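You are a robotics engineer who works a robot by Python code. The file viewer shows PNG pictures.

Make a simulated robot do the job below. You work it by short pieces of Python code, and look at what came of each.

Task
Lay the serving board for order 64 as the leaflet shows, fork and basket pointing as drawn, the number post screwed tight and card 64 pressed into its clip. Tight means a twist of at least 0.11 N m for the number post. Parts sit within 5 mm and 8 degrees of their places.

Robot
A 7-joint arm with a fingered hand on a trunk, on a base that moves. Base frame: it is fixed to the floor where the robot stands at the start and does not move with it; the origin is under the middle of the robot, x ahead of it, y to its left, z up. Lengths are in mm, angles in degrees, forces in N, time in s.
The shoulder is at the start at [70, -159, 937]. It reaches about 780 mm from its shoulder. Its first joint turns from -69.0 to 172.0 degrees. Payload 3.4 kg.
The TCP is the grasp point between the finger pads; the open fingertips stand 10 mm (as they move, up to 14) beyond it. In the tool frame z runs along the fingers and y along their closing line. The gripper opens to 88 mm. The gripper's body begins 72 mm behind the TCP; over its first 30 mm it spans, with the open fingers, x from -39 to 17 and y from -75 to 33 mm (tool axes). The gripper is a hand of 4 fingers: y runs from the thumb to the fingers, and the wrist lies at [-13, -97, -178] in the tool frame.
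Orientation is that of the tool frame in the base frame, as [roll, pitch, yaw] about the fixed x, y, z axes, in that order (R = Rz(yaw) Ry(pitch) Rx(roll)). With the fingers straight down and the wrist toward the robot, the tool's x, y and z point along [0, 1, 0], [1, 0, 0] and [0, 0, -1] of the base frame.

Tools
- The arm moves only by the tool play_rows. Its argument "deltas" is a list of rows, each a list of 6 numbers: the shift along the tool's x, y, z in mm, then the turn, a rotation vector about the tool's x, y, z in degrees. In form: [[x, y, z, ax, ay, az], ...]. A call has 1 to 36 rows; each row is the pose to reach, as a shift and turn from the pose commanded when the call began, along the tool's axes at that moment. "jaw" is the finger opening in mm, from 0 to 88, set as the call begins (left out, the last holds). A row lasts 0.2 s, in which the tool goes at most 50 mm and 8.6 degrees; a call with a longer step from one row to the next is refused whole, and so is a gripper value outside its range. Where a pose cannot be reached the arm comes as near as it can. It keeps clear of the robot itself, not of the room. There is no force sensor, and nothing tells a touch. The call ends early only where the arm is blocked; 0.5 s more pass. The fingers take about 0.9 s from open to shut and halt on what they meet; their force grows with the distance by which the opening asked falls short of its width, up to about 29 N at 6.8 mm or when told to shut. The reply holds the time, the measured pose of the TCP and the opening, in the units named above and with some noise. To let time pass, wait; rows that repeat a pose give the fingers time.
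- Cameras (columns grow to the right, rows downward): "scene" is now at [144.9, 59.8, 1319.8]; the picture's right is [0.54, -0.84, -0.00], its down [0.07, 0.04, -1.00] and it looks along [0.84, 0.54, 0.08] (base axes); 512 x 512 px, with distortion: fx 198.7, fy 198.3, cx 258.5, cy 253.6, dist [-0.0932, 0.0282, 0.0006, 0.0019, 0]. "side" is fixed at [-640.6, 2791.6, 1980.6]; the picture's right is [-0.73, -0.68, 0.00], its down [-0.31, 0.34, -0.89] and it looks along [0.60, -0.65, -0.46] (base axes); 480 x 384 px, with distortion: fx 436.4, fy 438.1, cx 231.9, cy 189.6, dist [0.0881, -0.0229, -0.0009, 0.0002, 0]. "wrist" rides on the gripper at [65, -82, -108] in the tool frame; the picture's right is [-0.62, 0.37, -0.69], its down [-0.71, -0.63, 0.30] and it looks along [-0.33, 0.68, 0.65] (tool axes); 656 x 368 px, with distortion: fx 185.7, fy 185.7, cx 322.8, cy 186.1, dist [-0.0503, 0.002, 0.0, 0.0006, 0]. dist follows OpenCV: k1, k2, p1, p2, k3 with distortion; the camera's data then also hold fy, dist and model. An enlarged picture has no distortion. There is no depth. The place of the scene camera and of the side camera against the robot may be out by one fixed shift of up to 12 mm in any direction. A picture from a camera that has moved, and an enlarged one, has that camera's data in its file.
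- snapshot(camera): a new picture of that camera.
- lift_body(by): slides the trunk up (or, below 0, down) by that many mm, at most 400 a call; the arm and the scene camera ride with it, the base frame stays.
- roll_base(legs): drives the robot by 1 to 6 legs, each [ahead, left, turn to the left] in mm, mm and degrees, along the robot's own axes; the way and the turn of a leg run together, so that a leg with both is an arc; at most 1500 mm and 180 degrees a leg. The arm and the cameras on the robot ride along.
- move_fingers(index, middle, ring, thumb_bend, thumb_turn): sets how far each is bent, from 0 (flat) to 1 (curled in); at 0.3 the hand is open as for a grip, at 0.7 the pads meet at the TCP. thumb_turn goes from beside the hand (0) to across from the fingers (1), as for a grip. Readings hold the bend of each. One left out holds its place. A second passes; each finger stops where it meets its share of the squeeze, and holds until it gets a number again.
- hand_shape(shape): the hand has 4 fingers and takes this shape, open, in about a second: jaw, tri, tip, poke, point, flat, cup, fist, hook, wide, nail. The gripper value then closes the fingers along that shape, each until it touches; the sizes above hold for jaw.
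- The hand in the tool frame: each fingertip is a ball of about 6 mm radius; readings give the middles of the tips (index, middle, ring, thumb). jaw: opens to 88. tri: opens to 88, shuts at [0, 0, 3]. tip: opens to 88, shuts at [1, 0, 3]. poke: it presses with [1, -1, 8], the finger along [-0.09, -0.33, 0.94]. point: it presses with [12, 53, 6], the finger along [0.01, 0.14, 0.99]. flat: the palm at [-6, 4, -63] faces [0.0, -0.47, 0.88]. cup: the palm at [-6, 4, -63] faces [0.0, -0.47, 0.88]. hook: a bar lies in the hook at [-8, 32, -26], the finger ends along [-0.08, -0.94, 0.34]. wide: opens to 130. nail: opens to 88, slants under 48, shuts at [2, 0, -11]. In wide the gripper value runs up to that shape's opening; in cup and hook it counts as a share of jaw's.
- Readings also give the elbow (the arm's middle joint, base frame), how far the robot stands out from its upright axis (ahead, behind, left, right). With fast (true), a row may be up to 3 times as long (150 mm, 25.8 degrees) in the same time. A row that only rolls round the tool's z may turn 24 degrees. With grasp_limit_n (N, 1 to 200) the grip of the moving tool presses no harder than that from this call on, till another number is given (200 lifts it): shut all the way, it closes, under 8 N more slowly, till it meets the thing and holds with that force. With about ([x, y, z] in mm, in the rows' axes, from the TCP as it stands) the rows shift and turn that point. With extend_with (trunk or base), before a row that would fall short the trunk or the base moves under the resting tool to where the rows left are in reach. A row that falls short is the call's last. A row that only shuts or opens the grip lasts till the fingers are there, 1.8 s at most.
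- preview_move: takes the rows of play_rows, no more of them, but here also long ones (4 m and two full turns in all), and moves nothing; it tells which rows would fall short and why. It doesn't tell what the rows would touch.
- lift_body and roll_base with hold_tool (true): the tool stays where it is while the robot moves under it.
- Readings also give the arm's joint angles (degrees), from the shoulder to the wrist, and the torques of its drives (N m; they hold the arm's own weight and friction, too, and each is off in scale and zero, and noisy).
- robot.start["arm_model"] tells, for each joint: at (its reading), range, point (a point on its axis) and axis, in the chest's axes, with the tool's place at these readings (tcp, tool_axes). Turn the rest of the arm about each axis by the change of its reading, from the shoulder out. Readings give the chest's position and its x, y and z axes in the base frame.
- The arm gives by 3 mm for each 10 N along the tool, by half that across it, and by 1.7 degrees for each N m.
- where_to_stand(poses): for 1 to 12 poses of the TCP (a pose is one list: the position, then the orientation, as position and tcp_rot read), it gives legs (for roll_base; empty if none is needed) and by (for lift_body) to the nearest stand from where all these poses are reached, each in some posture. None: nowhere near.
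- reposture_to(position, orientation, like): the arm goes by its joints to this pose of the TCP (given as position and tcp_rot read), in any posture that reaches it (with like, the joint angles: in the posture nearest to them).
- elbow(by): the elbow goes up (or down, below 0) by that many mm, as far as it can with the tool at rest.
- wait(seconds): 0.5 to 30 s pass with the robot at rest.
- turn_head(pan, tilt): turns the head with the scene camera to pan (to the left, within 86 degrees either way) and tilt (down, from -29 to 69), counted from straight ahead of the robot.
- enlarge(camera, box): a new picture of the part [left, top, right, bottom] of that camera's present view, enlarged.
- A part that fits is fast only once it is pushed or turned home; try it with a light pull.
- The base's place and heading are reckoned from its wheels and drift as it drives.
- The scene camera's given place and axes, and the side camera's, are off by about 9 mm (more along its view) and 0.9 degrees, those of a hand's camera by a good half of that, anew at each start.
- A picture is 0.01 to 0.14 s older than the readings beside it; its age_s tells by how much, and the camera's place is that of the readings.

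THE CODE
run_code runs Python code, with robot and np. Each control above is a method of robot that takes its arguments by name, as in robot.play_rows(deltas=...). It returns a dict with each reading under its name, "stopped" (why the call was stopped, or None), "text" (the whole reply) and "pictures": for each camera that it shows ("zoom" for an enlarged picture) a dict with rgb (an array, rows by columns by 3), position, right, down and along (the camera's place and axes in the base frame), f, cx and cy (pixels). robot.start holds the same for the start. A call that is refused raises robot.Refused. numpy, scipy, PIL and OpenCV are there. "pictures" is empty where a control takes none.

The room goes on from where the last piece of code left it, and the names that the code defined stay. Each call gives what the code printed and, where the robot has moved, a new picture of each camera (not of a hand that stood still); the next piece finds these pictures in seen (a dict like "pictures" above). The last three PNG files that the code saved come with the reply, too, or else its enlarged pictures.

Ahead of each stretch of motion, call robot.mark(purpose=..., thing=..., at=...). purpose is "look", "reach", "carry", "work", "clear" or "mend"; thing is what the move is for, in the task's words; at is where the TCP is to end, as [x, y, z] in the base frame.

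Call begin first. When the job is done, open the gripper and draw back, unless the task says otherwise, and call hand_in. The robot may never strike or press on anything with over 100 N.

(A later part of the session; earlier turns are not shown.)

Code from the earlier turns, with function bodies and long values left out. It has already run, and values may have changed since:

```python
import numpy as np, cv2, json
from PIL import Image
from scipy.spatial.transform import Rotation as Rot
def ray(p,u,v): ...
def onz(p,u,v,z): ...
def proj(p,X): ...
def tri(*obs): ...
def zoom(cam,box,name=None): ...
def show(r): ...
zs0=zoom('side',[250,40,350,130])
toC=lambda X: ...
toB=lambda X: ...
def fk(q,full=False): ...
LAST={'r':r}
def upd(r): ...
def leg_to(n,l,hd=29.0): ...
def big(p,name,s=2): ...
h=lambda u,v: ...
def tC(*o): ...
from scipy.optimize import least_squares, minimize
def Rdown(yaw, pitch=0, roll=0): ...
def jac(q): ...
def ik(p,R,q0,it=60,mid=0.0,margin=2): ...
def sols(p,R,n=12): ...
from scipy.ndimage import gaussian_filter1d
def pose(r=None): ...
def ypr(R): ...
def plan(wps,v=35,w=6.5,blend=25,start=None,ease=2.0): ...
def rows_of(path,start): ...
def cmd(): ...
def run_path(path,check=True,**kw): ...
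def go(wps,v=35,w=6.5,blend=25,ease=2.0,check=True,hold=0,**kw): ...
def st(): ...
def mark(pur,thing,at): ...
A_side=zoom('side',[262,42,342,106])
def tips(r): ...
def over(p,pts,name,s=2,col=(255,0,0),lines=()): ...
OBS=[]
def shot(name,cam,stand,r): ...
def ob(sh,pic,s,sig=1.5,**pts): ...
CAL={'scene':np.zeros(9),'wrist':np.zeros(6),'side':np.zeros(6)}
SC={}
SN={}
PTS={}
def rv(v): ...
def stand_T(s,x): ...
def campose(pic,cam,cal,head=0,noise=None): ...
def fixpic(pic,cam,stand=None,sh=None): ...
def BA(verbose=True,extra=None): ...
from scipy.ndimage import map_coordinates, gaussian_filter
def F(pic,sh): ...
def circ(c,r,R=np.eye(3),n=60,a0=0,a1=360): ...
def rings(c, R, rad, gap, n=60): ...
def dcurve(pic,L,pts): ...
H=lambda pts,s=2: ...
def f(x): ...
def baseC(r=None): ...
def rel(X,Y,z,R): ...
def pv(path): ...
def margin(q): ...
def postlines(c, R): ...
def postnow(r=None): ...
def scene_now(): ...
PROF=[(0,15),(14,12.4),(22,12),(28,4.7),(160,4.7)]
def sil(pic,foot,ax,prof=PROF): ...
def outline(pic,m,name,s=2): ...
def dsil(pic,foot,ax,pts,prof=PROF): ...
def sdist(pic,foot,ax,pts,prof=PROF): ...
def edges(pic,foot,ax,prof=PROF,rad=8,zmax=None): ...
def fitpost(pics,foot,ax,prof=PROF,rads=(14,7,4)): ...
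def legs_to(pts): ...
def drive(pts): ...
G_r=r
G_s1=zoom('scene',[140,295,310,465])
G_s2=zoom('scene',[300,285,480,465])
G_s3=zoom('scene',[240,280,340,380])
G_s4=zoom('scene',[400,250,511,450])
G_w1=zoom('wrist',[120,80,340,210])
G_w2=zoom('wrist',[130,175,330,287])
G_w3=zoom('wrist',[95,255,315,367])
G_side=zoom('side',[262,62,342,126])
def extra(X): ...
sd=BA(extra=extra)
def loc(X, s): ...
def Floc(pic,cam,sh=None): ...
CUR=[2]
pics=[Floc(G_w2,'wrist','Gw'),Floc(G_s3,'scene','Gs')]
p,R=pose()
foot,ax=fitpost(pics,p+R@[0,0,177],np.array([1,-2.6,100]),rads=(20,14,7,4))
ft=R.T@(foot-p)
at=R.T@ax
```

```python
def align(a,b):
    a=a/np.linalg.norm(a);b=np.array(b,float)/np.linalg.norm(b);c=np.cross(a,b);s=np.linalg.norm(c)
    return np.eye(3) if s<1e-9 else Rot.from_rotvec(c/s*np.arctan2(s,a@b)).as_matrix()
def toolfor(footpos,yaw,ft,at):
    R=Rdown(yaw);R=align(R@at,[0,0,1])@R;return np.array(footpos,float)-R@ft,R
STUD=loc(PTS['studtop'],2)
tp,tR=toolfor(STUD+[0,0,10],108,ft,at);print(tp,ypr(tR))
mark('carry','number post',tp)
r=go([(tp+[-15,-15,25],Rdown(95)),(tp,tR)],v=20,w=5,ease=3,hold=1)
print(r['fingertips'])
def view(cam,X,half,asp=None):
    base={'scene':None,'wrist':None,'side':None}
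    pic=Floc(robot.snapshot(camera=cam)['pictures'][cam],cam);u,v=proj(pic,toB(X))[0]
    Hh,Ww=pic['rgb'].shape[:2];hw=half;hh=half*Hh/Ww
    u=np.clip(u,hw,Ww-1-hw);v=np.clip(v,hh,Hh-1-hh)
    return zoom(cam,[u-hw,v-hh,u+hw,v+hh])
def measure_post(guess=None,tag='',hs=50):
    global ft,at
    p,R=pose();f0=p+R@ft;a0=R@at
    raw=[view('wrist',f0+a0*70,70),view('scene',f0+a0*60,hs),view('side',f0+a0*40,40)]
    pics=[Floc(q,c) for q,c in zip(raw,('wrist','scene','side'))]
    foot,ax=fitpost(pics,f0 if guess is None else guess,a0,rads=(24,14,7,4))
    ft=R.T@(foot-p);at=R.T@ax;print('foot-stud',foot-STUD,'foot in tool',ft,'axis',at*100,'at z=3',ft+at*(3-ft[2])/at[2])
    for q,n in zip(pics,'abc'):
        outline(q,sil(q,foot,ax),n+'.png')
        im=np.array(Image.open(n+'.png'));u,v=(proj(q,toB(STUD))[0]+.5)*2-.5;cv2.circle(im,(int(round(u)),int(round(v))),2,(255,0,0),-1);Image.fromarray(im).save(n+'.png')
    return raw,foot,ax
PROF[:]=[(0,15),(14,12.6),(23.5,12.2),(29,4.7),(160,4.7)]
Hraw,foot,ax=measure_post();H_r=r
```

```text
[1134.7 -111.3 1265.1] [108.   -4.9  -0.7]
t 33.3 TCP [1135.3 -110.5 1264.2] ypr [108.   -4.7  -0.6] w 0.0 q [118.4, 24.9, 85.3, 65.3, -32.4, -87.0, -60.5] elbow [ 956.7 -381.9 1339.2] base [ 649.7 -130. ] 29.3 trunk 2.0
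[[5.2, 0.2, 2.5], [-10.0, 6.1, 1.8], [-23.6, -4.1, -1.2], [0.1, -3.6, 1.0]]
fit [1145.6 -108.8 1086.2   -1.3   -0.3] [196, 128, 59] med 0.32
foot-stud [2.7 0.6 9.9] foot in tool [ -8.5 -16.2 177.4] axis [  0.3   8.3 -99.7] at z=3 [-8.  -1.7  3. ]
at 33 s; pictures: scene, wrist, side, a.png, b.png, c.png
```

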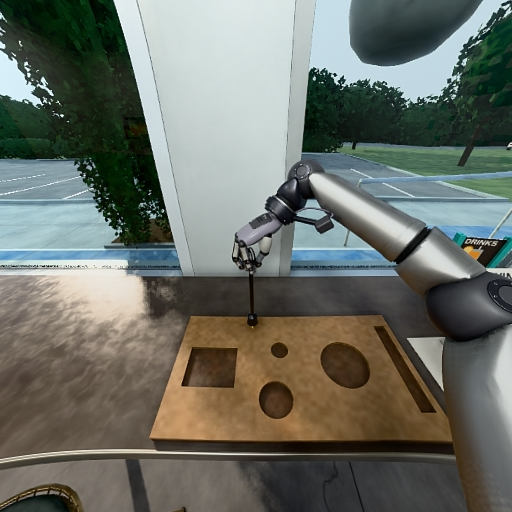

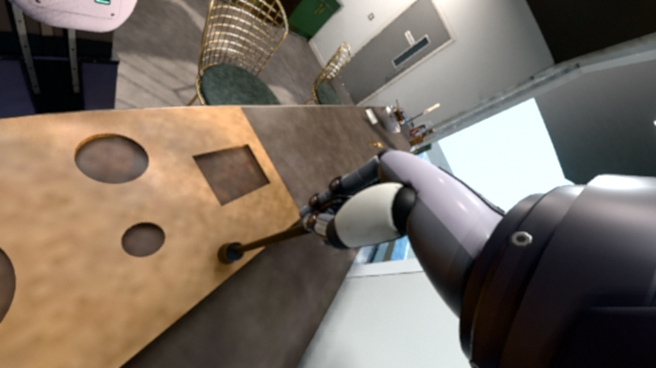

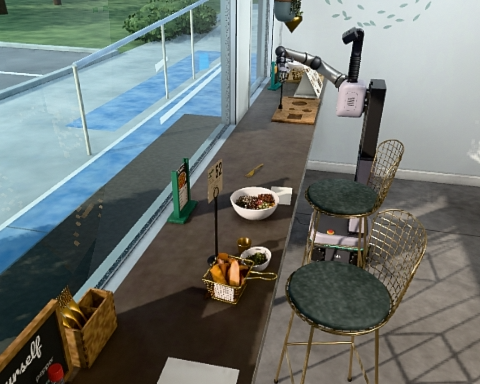

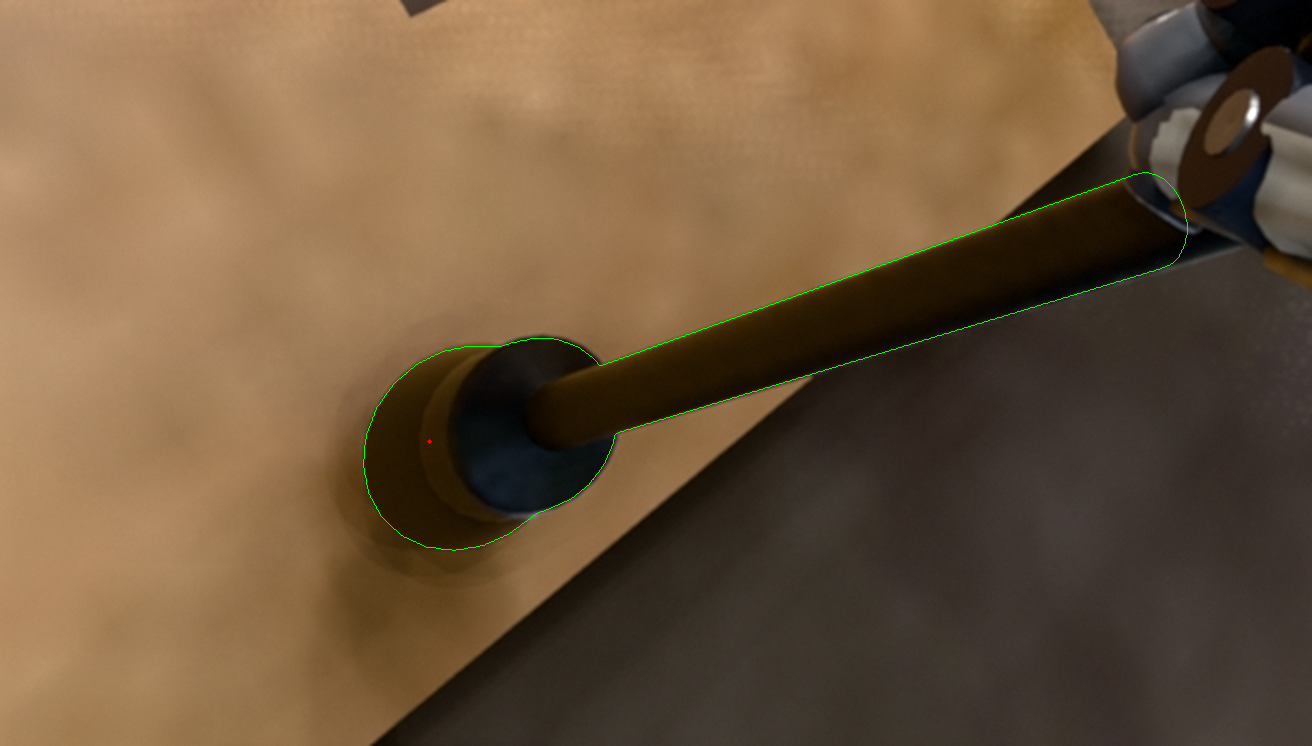

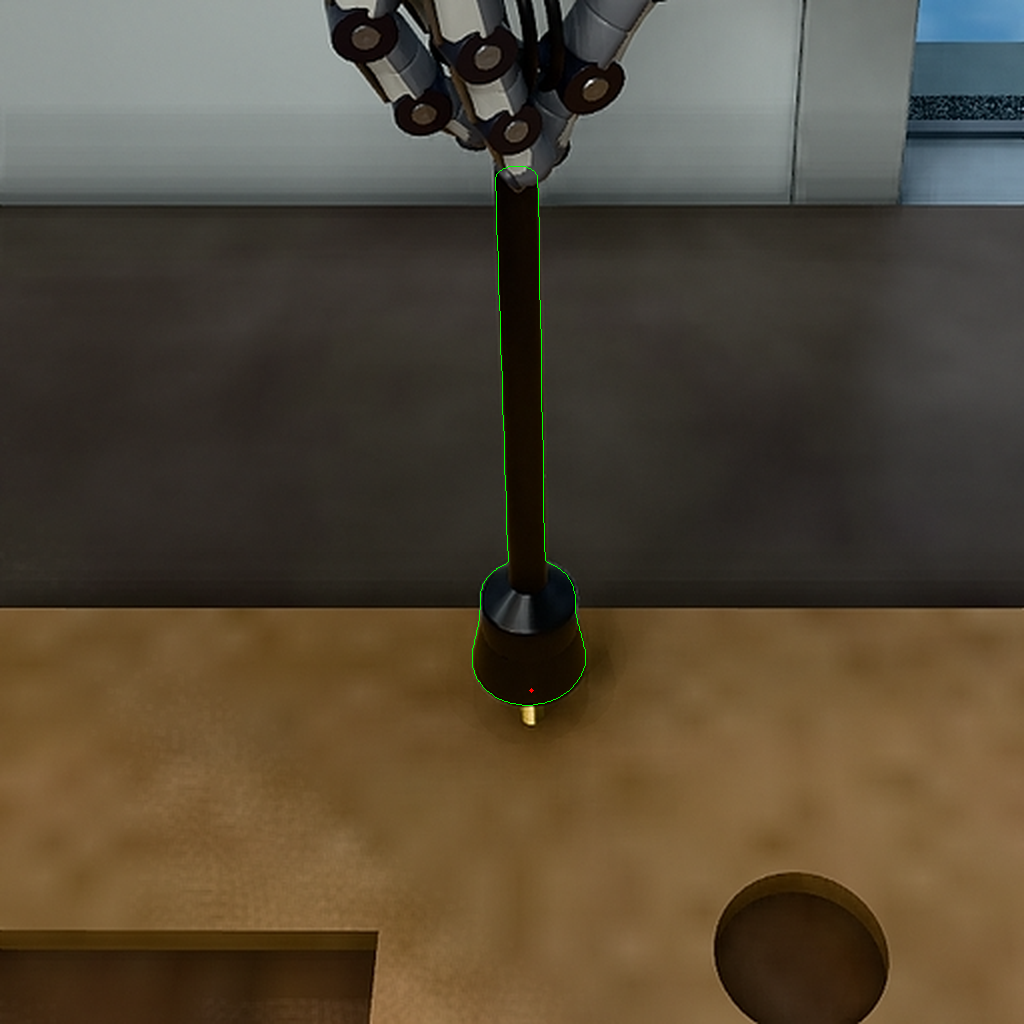

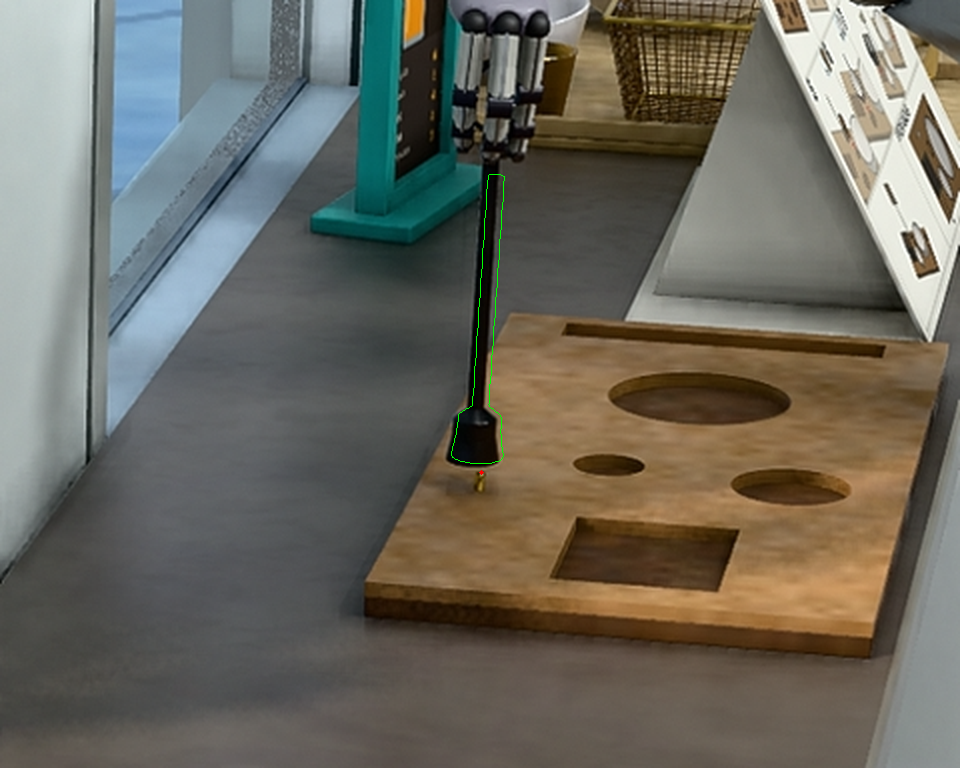

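```python
ZB=1065.8
W=lambda n:toC(PTS[n])
def findedge(pic,X,Nrm,rad,gray=None,thr=1.5):
    # X: Nx3 (base coords), Nrm: unit normals (base coords); returns pixel pts, pixel normals, ok
    g=gray if gray is not None else gaussian_filter(pic['rgb'].astype(float),(0.8,0.8,0))
    Tn=np.cross(Nrm,[0,0,1.]);uv=proj(pic,X);t=proj(pic,X+Tn*.5)-uv;t/=np.linalg.norm(t,axis=1)[:,None];n=np.stack([t[:,1],-t[:,0]],1)
    s=np.arange(-rad,rad+.01,.25);Hh,Ww=g.shape[:2]
    ok=(uv[:,0]>rad+2)&(uv[:,1]>rad+2)&(uv[:,0]<Ww-rad-3)&(uv[:,1]<Hh-rad-3)&((X-pic['position'])@pic['along']>20)
    pr=0
    for k in(-1.5,0,1.5):
        P=uv[:,None]+s[None,:,None]*n[:,None]+k*t[:,None]
        pr=pr+np.stack([map_coordinates(g[...,c],[P[...,1],P[...,0]],order=1,mode='nearest') for c in range(3)],-1)/3
    d=np.linalg.norm(gaussian_filter1d(pr,2,axis=1,order=1),axis=2)*4
    i=d.argmax(1);ok&=(i>0)&(i<len(s)-1)&(d.max(1)>thr)
    return uv+s[i][:,None]*n,n,ok
def rect_pts(c4,step=6,inward=False):
    X=[];N=[];ctr=np.mean(c4,0)
    for a,b in zip(c4,c4[1:]+c4[:1]):
        L=np.linalg.norm(b-a);t=(b-a)/L;n=np.cross(t,[0,0,1]);n*=np.sign(n@((a+b)/2-ctr))*(-1 if inward else 1)
        for s in np.arange(3,L-3,step): X.append(a+t*s);N.append(n)
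    return np.array(X),np.array(N)
def circ_pts(c,r_,n=48):
    t=np.linspace(0,2*np.pi,n,endpoint=False);d=np.stack([np.cos(t),np.sin(t),0*t],1);return np.array([c[0],c[1],ZB])+r_*d,-d
CIRC={}
for nm,pic,uvs in [('cup',F(G_s3,'Gs'),[(306,690),(385,616),(476,700),(398,777)]),('small',F(G_s1,'Gs'),[(708,600),(800,490),(906,612),(813,722)]),('big',F(G_s2,'Gs'),[(110,400),(200,309),(386,495),(295,573)])]:
    P=np.array([toC(onz(pic,*H(uv),ZB)) for uv in uvs])
    x=least_squares(lambda x:np.linalg.norm(P[:,:2]-x[:2],axis=1)-x[2],np.r_[P[:,:2].mean(0),30]).x
    Ps=[]
    for q in [F(G_s1,'Gs'),F(G_s2,'Gs'),F(G_s3,'Gs'),F(G_w2,'Gw'),F(G_w3,'Gw')]:
        X,N=circ_pts(x,x[2],90);vis=np.einsum('ij,ij->i',N,toC(q['position'])-X)<0
        e,n,ok=findedge(q,toB(X),toB(N),3);ok&=vis
        Ps+=[toC(onz(q,u,v,ZB)) for u,v in e[ok]]
    Ps=np.vstack([Ps,np.repeat(P,8,0)]);res=least_squares(lambda y:np.linalg.norm(Ps[:,:2]-y[:2],axis=1)-y[2],x,loss='cauchy',f_scale=.3);CIRC[nm]=res.x;print(nm,x,res.x,len(Ps),np.median(abs(res.fun)).round(2))
PTS['sNL']=onz(F(G_s2,'Gs'),*H((683,722)),ZB)
def boardmodel():
    parts=[rect_pts([W(k) for k in('bNL','bNR','bFR','bFL')],10),rect_pts([W(k) for k in('kNL','kNR','kFR','kFL')],5,True),rect_pts([W(k) for k in('sNL','sNR','sFR','sFL')],6,True)]+[circ_pts(c,c[2]) for c in CIRC.values()]
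    return np.vstack([p[0] for p in parts]),np.vstack([p[1] for p in parts])
def moved(pic,d):
    R=np.stack([pic['right'],pic['down'],pic['along']],1);R=rv(d[:3])@R;q=dict(pic);q.update(position=pic['position']+d[3:],right=R[:,0],down=R[:,1],along=R[:,2]);return q
def regboard(pics,rads=(10,5,2.5),pri=(.15,.15,.3,2,2,1),d=None,model=None):
    # pics: same camera pose, already in world frame; returns correction
    X,N=model or boardmodel();d=np.zeros(6) if d is None else d;pri=np.array(pri,float)
    for rad in rads:
        D=[]
        for p in pics:
            q=moved(p,d);vis=np.einsum('ij,ij->i',N,toC(q['position'])-X)<0
            e,n,ok=findedge(q,toB(X),toB(N),rad);ok&=vis
            if ok.sum(): D.append((p,toB(X[ok]),e[ok],n[ok]))
        f=lambda y:np.r_[np.concatenate([((proj(moved(p,y),x)-e)*n).sum(1) for p,x,e,n in D])/.7,y/pri]
        res=least_squares(f,d,loss='cauchy',f_scale=max(1,rad/4));d=res.x
    print('reg',d.round(2).tolist(),len(res.fun),'med',(np.median(abs(res.fun))*.7).round(2));return d
H_w1=zoom('wrist',[60,95,330,247]);H_w2=zoom('wrist',[0,200,290,363]);H_s1=zoom('scene',[170,290,310,430]);H_sd=zoom('side',[262,62,342,126])
dw=regboard([fixpic(q,'wrist',2) for q in (H_w1,H_w2)]);ds=regboard([fixpic(q,'scene',2) for q in (H_s1,Hraw[1])]);dd=regboard([fixpic(H_sd,'side')],rads=(4,2),pri=(.1,.1,.1,1,1,1))
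pics=[moved(fixpic(Hraw[0],'wrist',2),dw),moved(fixpic(Hraw[1],'scene',2),ds),moved(fixpic(Hraw[2],'side'),dd)]
fw,aw=fitpost(pics,foot+W('studtop')-STUD,ax,rads=(10,6,4));print(fw-W('studtop'))
fw2,aw2=fitpost(pics[:2],fw,aw,rads=(6,4));print(fw2-W('studtop'))
for q,n in zip(pics,'abc'):
    outline(q,sil(q,fw,aw),n+'.png')
    im=np.array(Image.open(n+'.png'))
    for dz in (0,-10.4):
        u,v=(proj(q,PTS['studtop']+[0,0,dz])[0]+.5)*2-.5;cv2.circle(im,(int(round(u)),int(round(v))),1,(255,0,0),-1)
    if n=='c': im=cv2.resize(im[330:530,380:580],None,fx=4,fy=4,interpolation=cv2.INTER_CUBIC)
    if n=='b': im=cv2.resize(im[540:740,430:630],None,fx=4,fy=4,interpolation=cv2.INTER_CUBIC)
    Image.fromarray(im).save(n+'.png')
```

```text
cup [1077.3 -182.6   20.7] [1077.3 -182.2   20.5] 158 0.11
small [ 971.5 -166.6   34.4] [ 971.3 -166.4   34.3] 106 0.13
big [1041.3 -329.2   54.4] [1041.1 -328.9   54.6] 138 0.09
reg [0.01, -0.22, -0.07, 0.89, 0.28, -0.99] 201 med 0.2
reg [0.09, 0.0, -0.01, 0.04, -0.26, -0.01] 182 med 0.02
reg [-0.16, -0.04, 0.02, -0.27, -0.13, -9.03] 236 med 0.03
fit [1148.3 -116.7 1083.6   -1.5   -0.1] [194, 126, 65] med 0.23
[4.9 0.5 7.4]
fit [1148.3 -116.7 1083.7   -1.6   -0.1] [194, 126] med 0.22
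[4.9 0.5 7.5]
at 33 s; pictures: a.png, b.png, c.png
```

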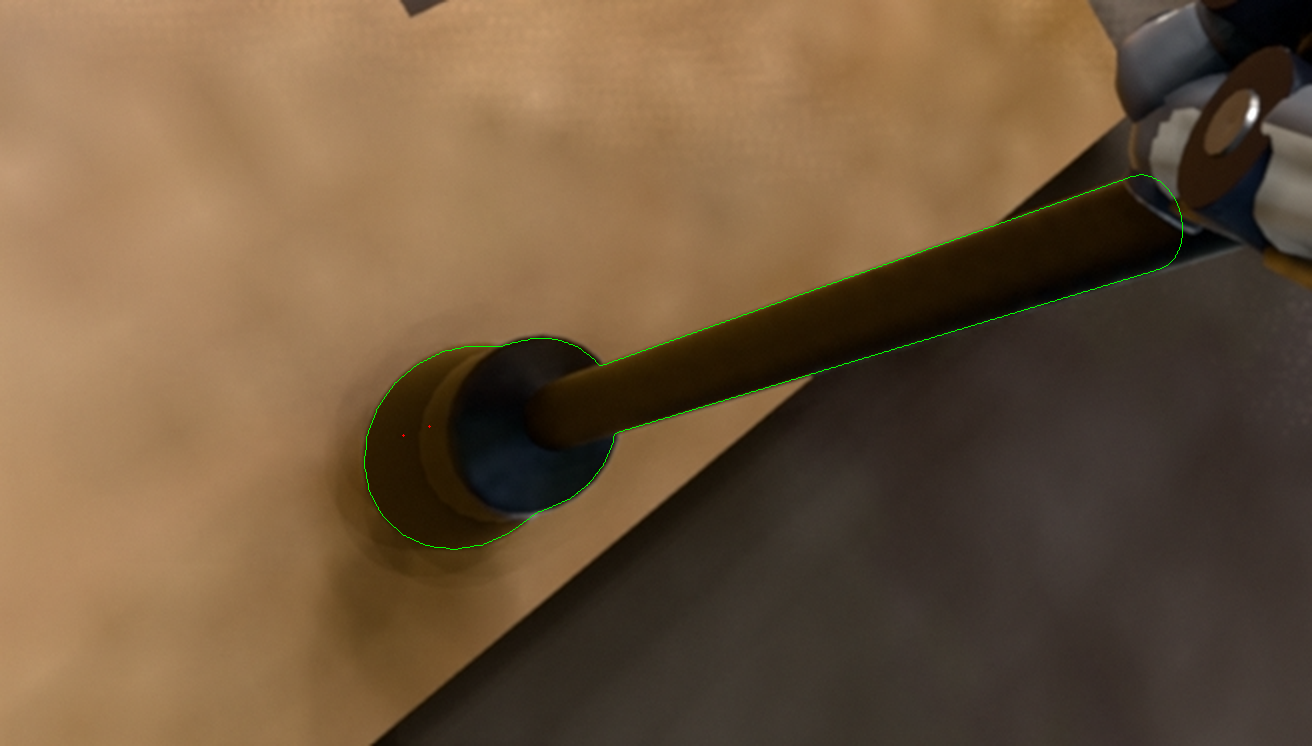

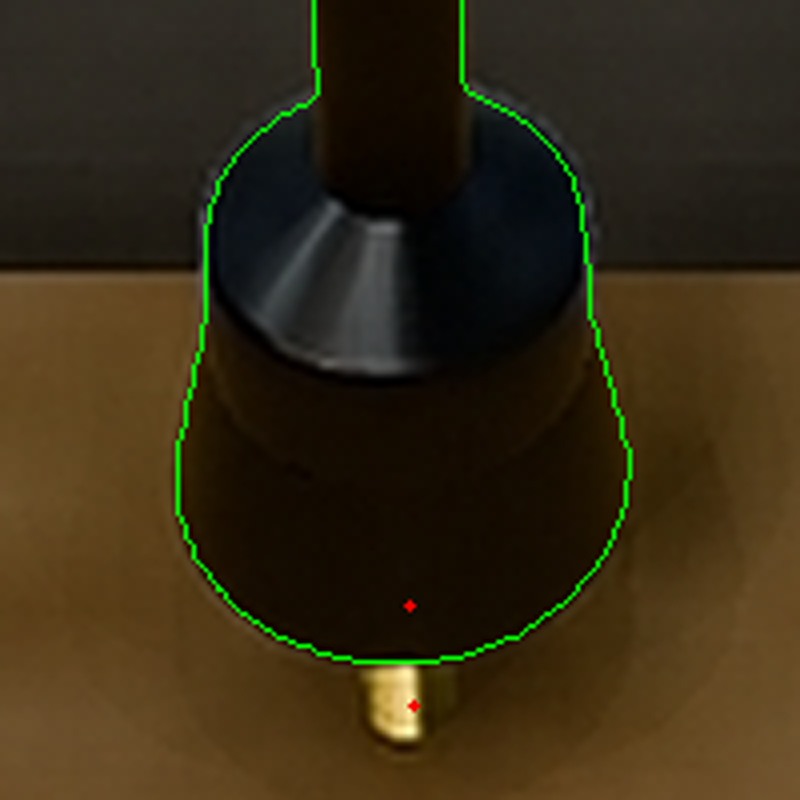

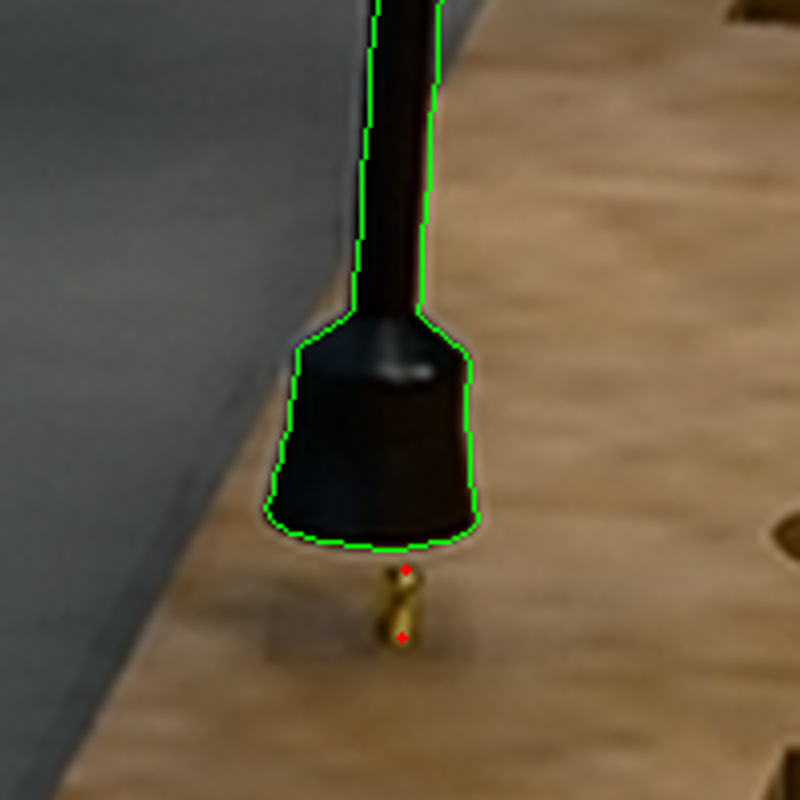

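```python
def nudge(d,Rw=None,about=None,**kw):
    p,R=cmd();Rw=np.eye(3) if Rw is None else Rw;a=p if about is None else np.array(about)
    return go([(a+Rw@(p-a)+np.array(d,float),Rw@R)],**kw)
def world_pics(stand,X,hs=50,hw=70):
    raw=[view('wrist',X+[0,0,70],hw),view('scene',X+[0,0,60],hs),view('side',X+[0,0,40],40)]
    ww=[view('wrist',X+[-90,20,0],130),view('wrist',X+[-40,-120,0],130)];ss=view('scene',X+[-90,0,0],75)
    dw=regboard([fixpic(q,'wrist',stand) for q in ww]);ds=regboard([fixpic(q,'scene',stand) for q in (ss,raw[1])])
    return [moved(fixpic(raw[0],'wrist',stand),dw),moved(fixpic(raw[1],'scene',stand),ds),moved(fixpic(raw[2],'side'),dd)]
def check_post(f0,a0,crop=True):
    pics=world_pics(CUR[0],STUD)
    fw,aw=fitpost(pics,f0,a0,rads=(14,7,4));print('foot - stud top',fw-W('studtop'),'tilt',np.degrees(aw[:2]))
    for q,n in zip(pics,'abc'):
        outline(q,sil(q,fw,aw),n+'.png')
        im=np.array(Image.open(n+'.png'))
        for dz in (0,-10.4):
            u,v=np.round((proj(q,PTS['studtop']+[0,0,dz])[0]+.5)*2-.5).astype(int);cv2.circle(im,(int(u),int(v)),1,(255,0,0),-1)
        if n!='a' and crop: im=cv2.resize(im[v-130:v+50,u-90:u+90],None,fx=3,fy=3,interpolation=cv2.INTER_CUBIC)
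        Image.fromarray(im).save(n+'.png')
    return fw,aw,pics
pc,Rc=cmd()
r=nudge([-4.7,-0.4,-4.5],align(aw,[0,0,1]),about=pc+Rc@ft,v=3,w=1,ease=1,hold=1)
fw,aw,pics=check_post(W('studtop')+[0,0,3],np.array([0,0,1.]))
```

```text
t 34.4 TCP [1133.9 -109.7 1260.1] ypr [107.9  -5.1   0.3] w 0.0 q [118.0, 25.2, 85.1, 65.8, -31.9, -86.9, -60.3] elbow [ 957.5 -380.  1336.2] base [ 649.7 -130. ] 29.3 trunk 2.0
reg [0.04, -0.1, 0.08, 0.63, 1.14, -0.24] 175 med 0.02
reg [0.06, -0.01, -0.01, -0.14, -0.08, 0.13] 203 med 0.01
fit [1143.7 -116.3 1079.3    0.6   -0.2] [183, 125, 65] med 0.19
foot - stud top [0.3 0.9 3.1] tilt [ 0.4 -0.1]
at 34 s; pictures: scene, wrist, side, a.png, b.png, c.png
```

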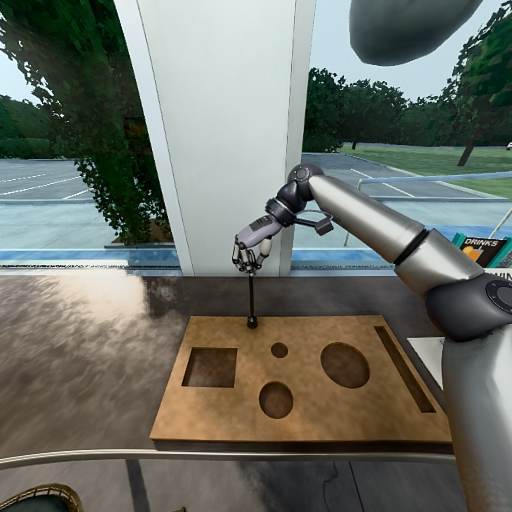

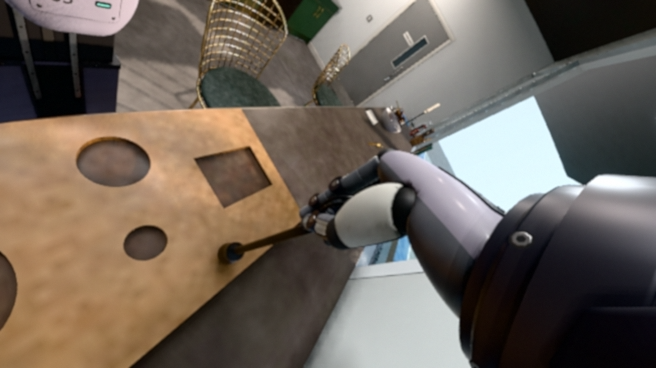

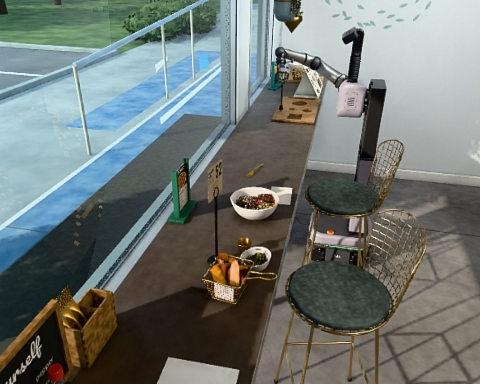

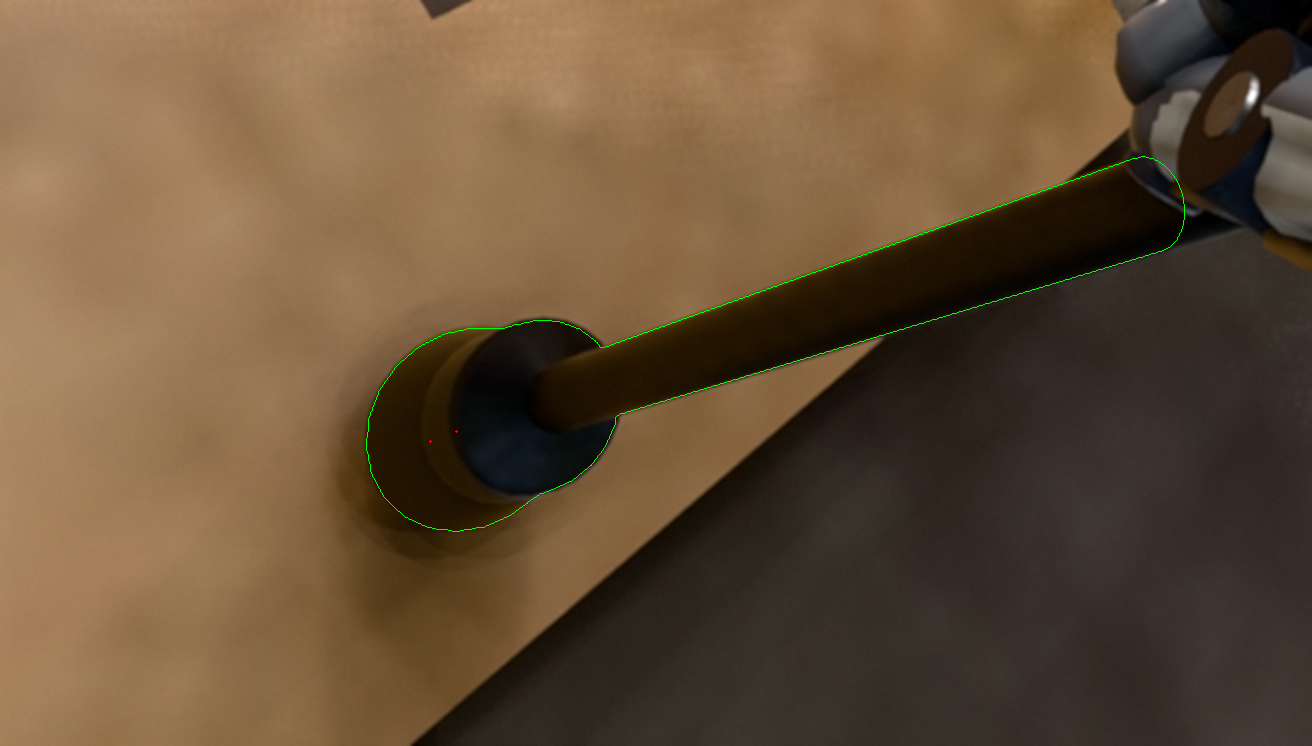

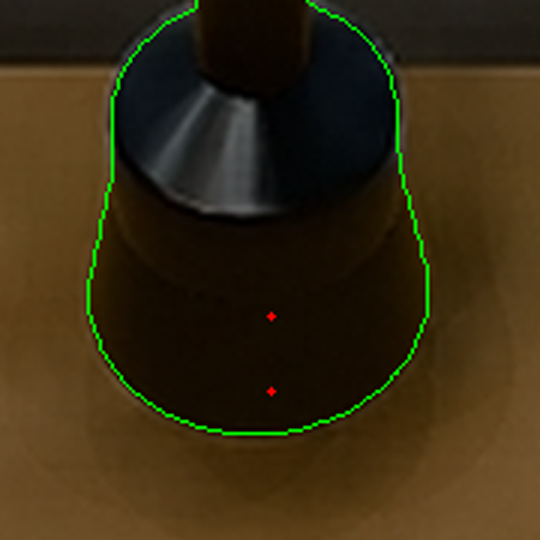

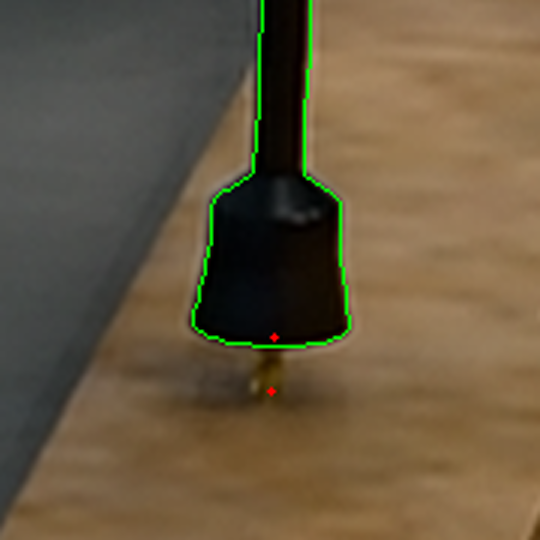

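```python
r=nudge([0,-0.7,-8],v=2.5,ease=1,hold=1);print(r['fingertips'],r['joint torques'],cmd()[0])
fw,aw,pics=check_post(W('studtop')+[0,0,-3],np.array([0,0,1.]))
```

```text
t 35.8 TCP [1133.5 -111.3 1252.2] ypr [107.9  -5.1   0.3] w 0.0 q [117.5, 25.9, 84.8, 67.4, -32.2, -85.7, -60.5] elbow [ 958.  -383.  1332.5] base [ 649.7 -130. ] 29.3 trunk 2.0
[[5.4, -3.2, 2.1], [-9.6, 3.2, 1.4], [-22.9, -3.3, -3.4], [-1.6, 3.4, -2.1]] [10.94, -1.31, 7.53, -1.69, 0.41, 0.2, 0.04] [1132.7 -112.3 1252.8]
reg [0.04, -0.05, 0.01, 0.84, 0.32, -2.5] 160 med 0.02
reg [0.04, 0.01, -0.01, -0.02, 0.11, 0.24] 205 med 0.24
fit [1168.  -166.1 1129.1  -24.8    2.8] [35, 0, 10] med 0.07
foot - stud top [ 24.6 -48.9  52.8] tilt [-13.8   1.5]
at 36 s; pictures: scene, wrist, side, a.png, b.png, c.png
```

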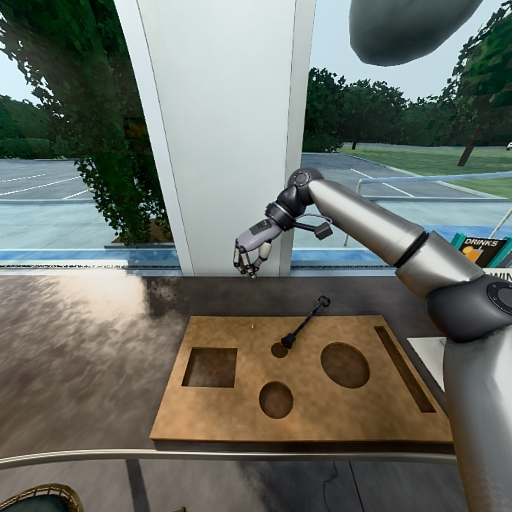

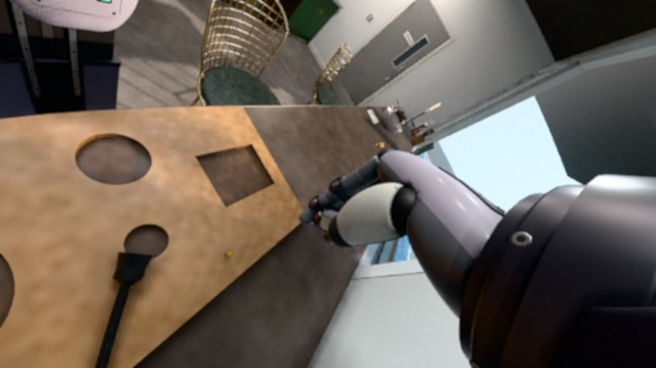

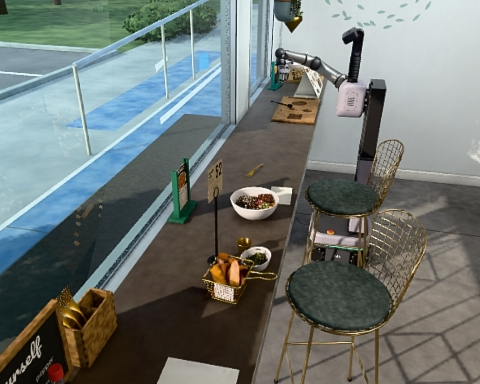

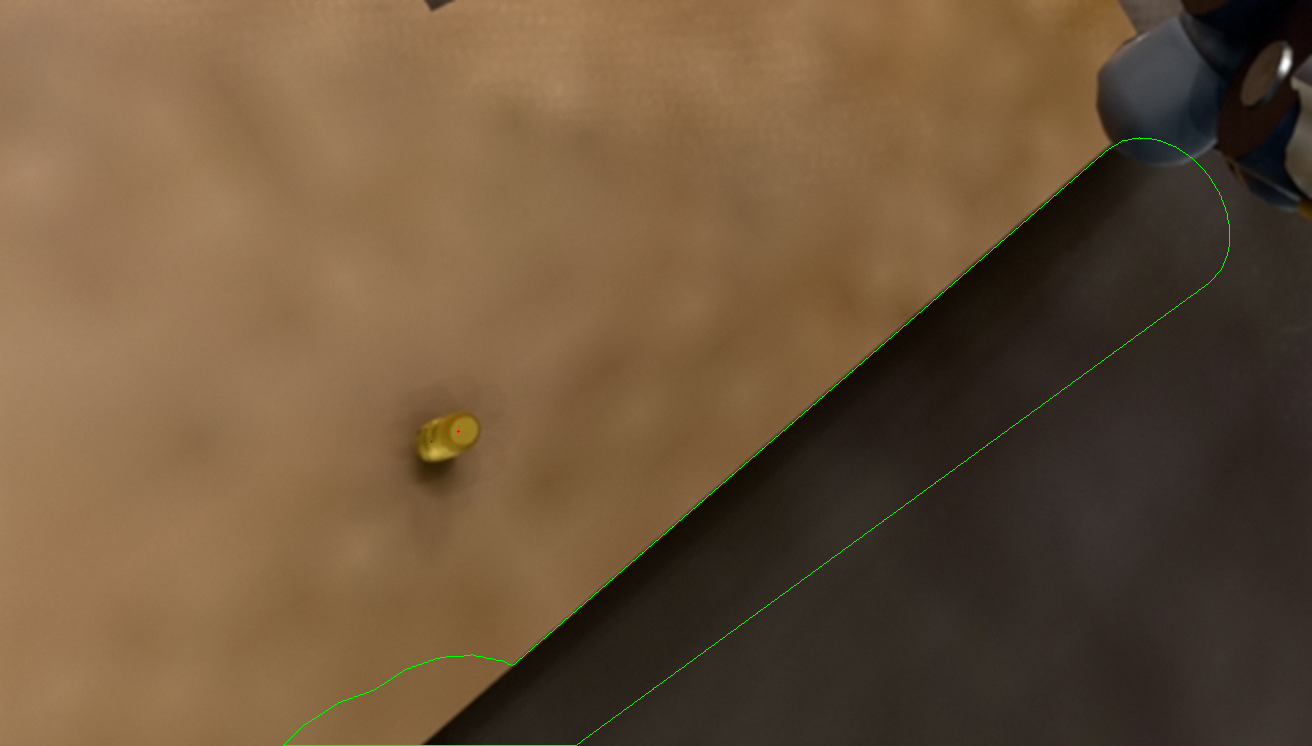

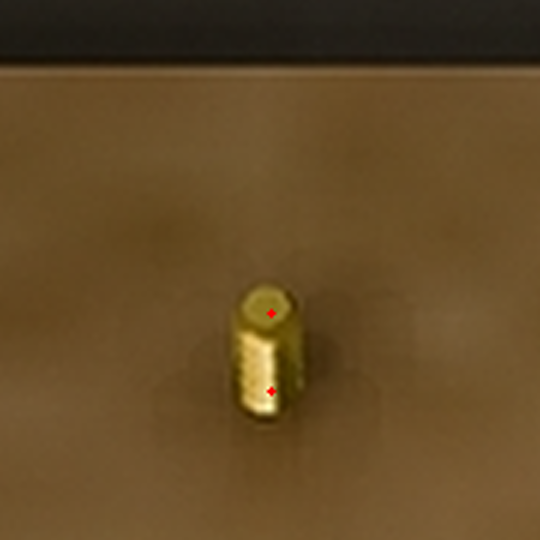

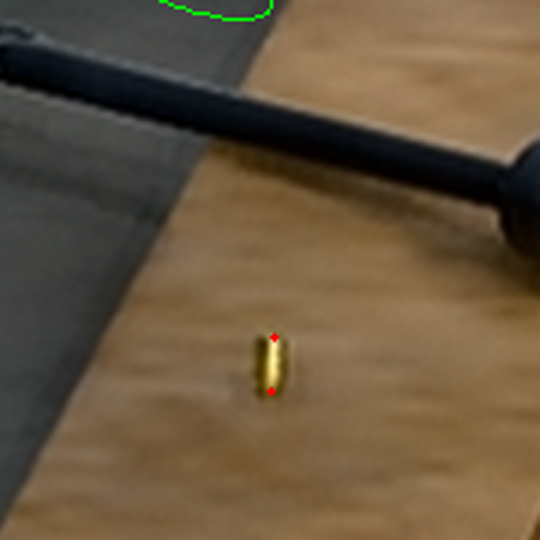

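```python
J_r=LAST['r']
J_s=zoom('scene',[258,280,344,366]);J_side=zoom('side',[255,72,335,136]);J_w=zoom('wrist',[20,215,290,367])
big(J_s,'a.png');big(J_side,'b.png');big(J_w,'c.png')
```

```text
at 36 s; pictures: a.png, b.png, c.png
```

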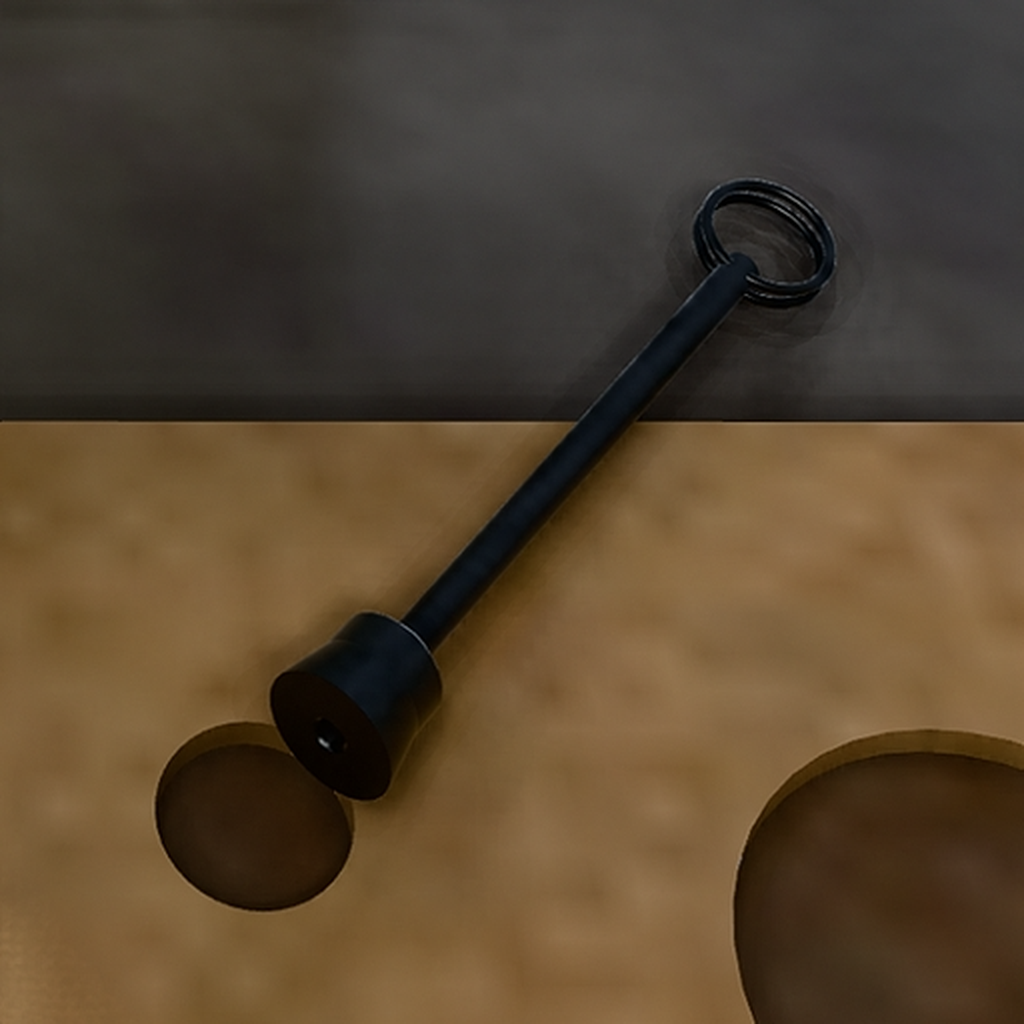

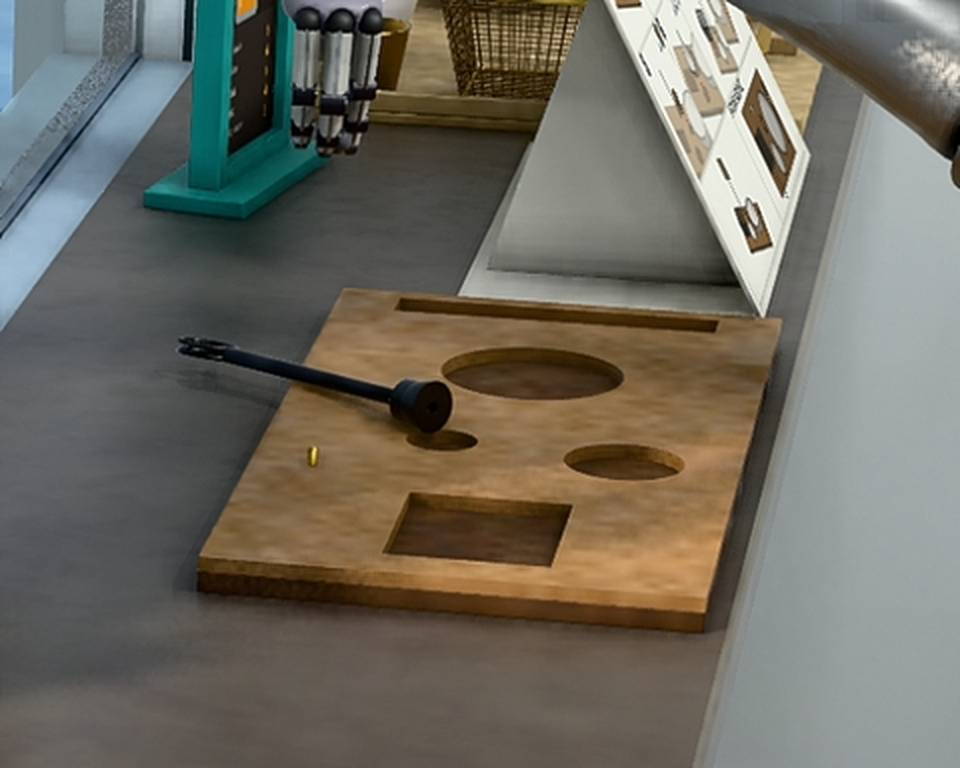

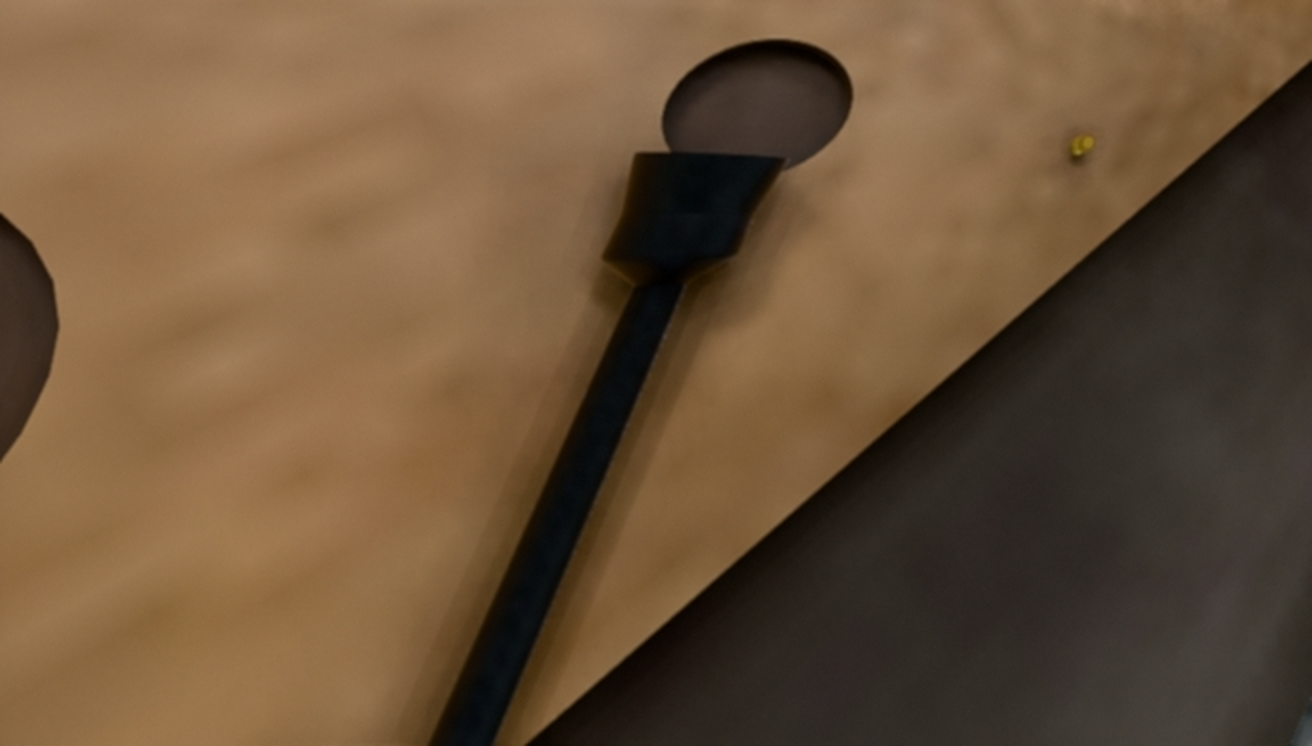

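```python
uvs=[]
for q in pics: uvs.append(np.round((proj(q,PTS['studtop'])[0]+.5)*2-.5))
uv2=np.round((proj(pics[1],PTS['studtop']+[0,0,-10.4])[0]+.5)*2-.5);uv3=np.round((proj(pics[2],PTS['studtop']+[0,0,-10.4])[0]+.5)*2-.5)
s_top=uv2+np.array([(266+.5)/3-.5-90,(304+.5)/3-.5-130]);d_top=uv3+np.array([(272+.5)/3-.5-90,(337+.5)/3-.5-130])
X,e=tri((pics[0],*H((462,430))),(pics[1],*H(s_top)),(pics[2],*H(d_top)));print('stud',toC(X),e,W('studtop'))
STUDW=toC(X)
dj=regboard([fixpic(J_w,'wrist',2)],d=np.array([0.04,-0.05,0.01,0.84,0.32,-2.5]),rads=(5,3));js=regboard([fixpic(J_s,'scene',2)],d=np.array([0.04,0.01,-0.01,0,0.11,0.24]),rads=(4,3))
pj=[moved(fixpic(J_w,'wrist',2),dj),moved(fixpic(J_s,'scene',2),js),moved(fixpic(J_side,'side'),dd)]
hole,e=tri((pj[1],*H((330,735))),(pj[2],*H((434,407))));print('hole',toC(hole),e)
rc,e=tri((pj[1],*H((765,243))),(pj[2],*H((202,349))));print('ring',toC(rc),e)
nk,e=tri((pj[1],*H((420,637))),(pj[0],*H((660,281))));print('neck',toC(nk),e)
f0=toC(hole);a0=toC(rc)-f0;print(np.linalg.norm(a0));a0/=np.linalg.norm(a0);print(a0*100,np.degrees(np.arctan2(a0[1],a0[0])))
for q,n in zip(pj,'abc'): outline(q,sil(q,f0,a0),n+'.png')
for s in (60,80,100,120,140): print(s,f0+a0*s,loc(toB(f0+a0*s),2))
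```

```text
stud [1143.6 -116.9 1076.8] [0.1, 0.3, 0.3] [1143.4 -117.2 1076.2]
reg [0.02, 0.01, 0.04, 1.08, 0.45, -2.2] 50 med 0.08
reg [0.05, -0.05, -0.01, -0.66, -0.01, 0.26] 58 med 0.02
hole [1085.1 -198.  1080.3] [0.4, 0.4]
ring [1241.9 -336.5 1062.9] [1.2, 1.2]
neck [1107.1 -218.9 1082.8] [1.0, 1.0]
209.9214867358314
[ 74.7 -66.   -8.3] -41.45462248421398
60 [1130.  -237.6 1075.3] [1129.6 -229.8 1075.3]
80 [1144.9 -250.8 1073.7] [1144.5 -242.9 1073.7]
100 [1159.8 -264.  1072. ] [1159.5 -256.1 1072. ]
120 [1174.8 -277.2 1070.3] [1174.4 -269.3 1070.3]
140 [1189.7 -290.4 1068.7] [1189.4 -282.5 1068.7]
at 36 s; pictures: a.png, b.png, c.png
```

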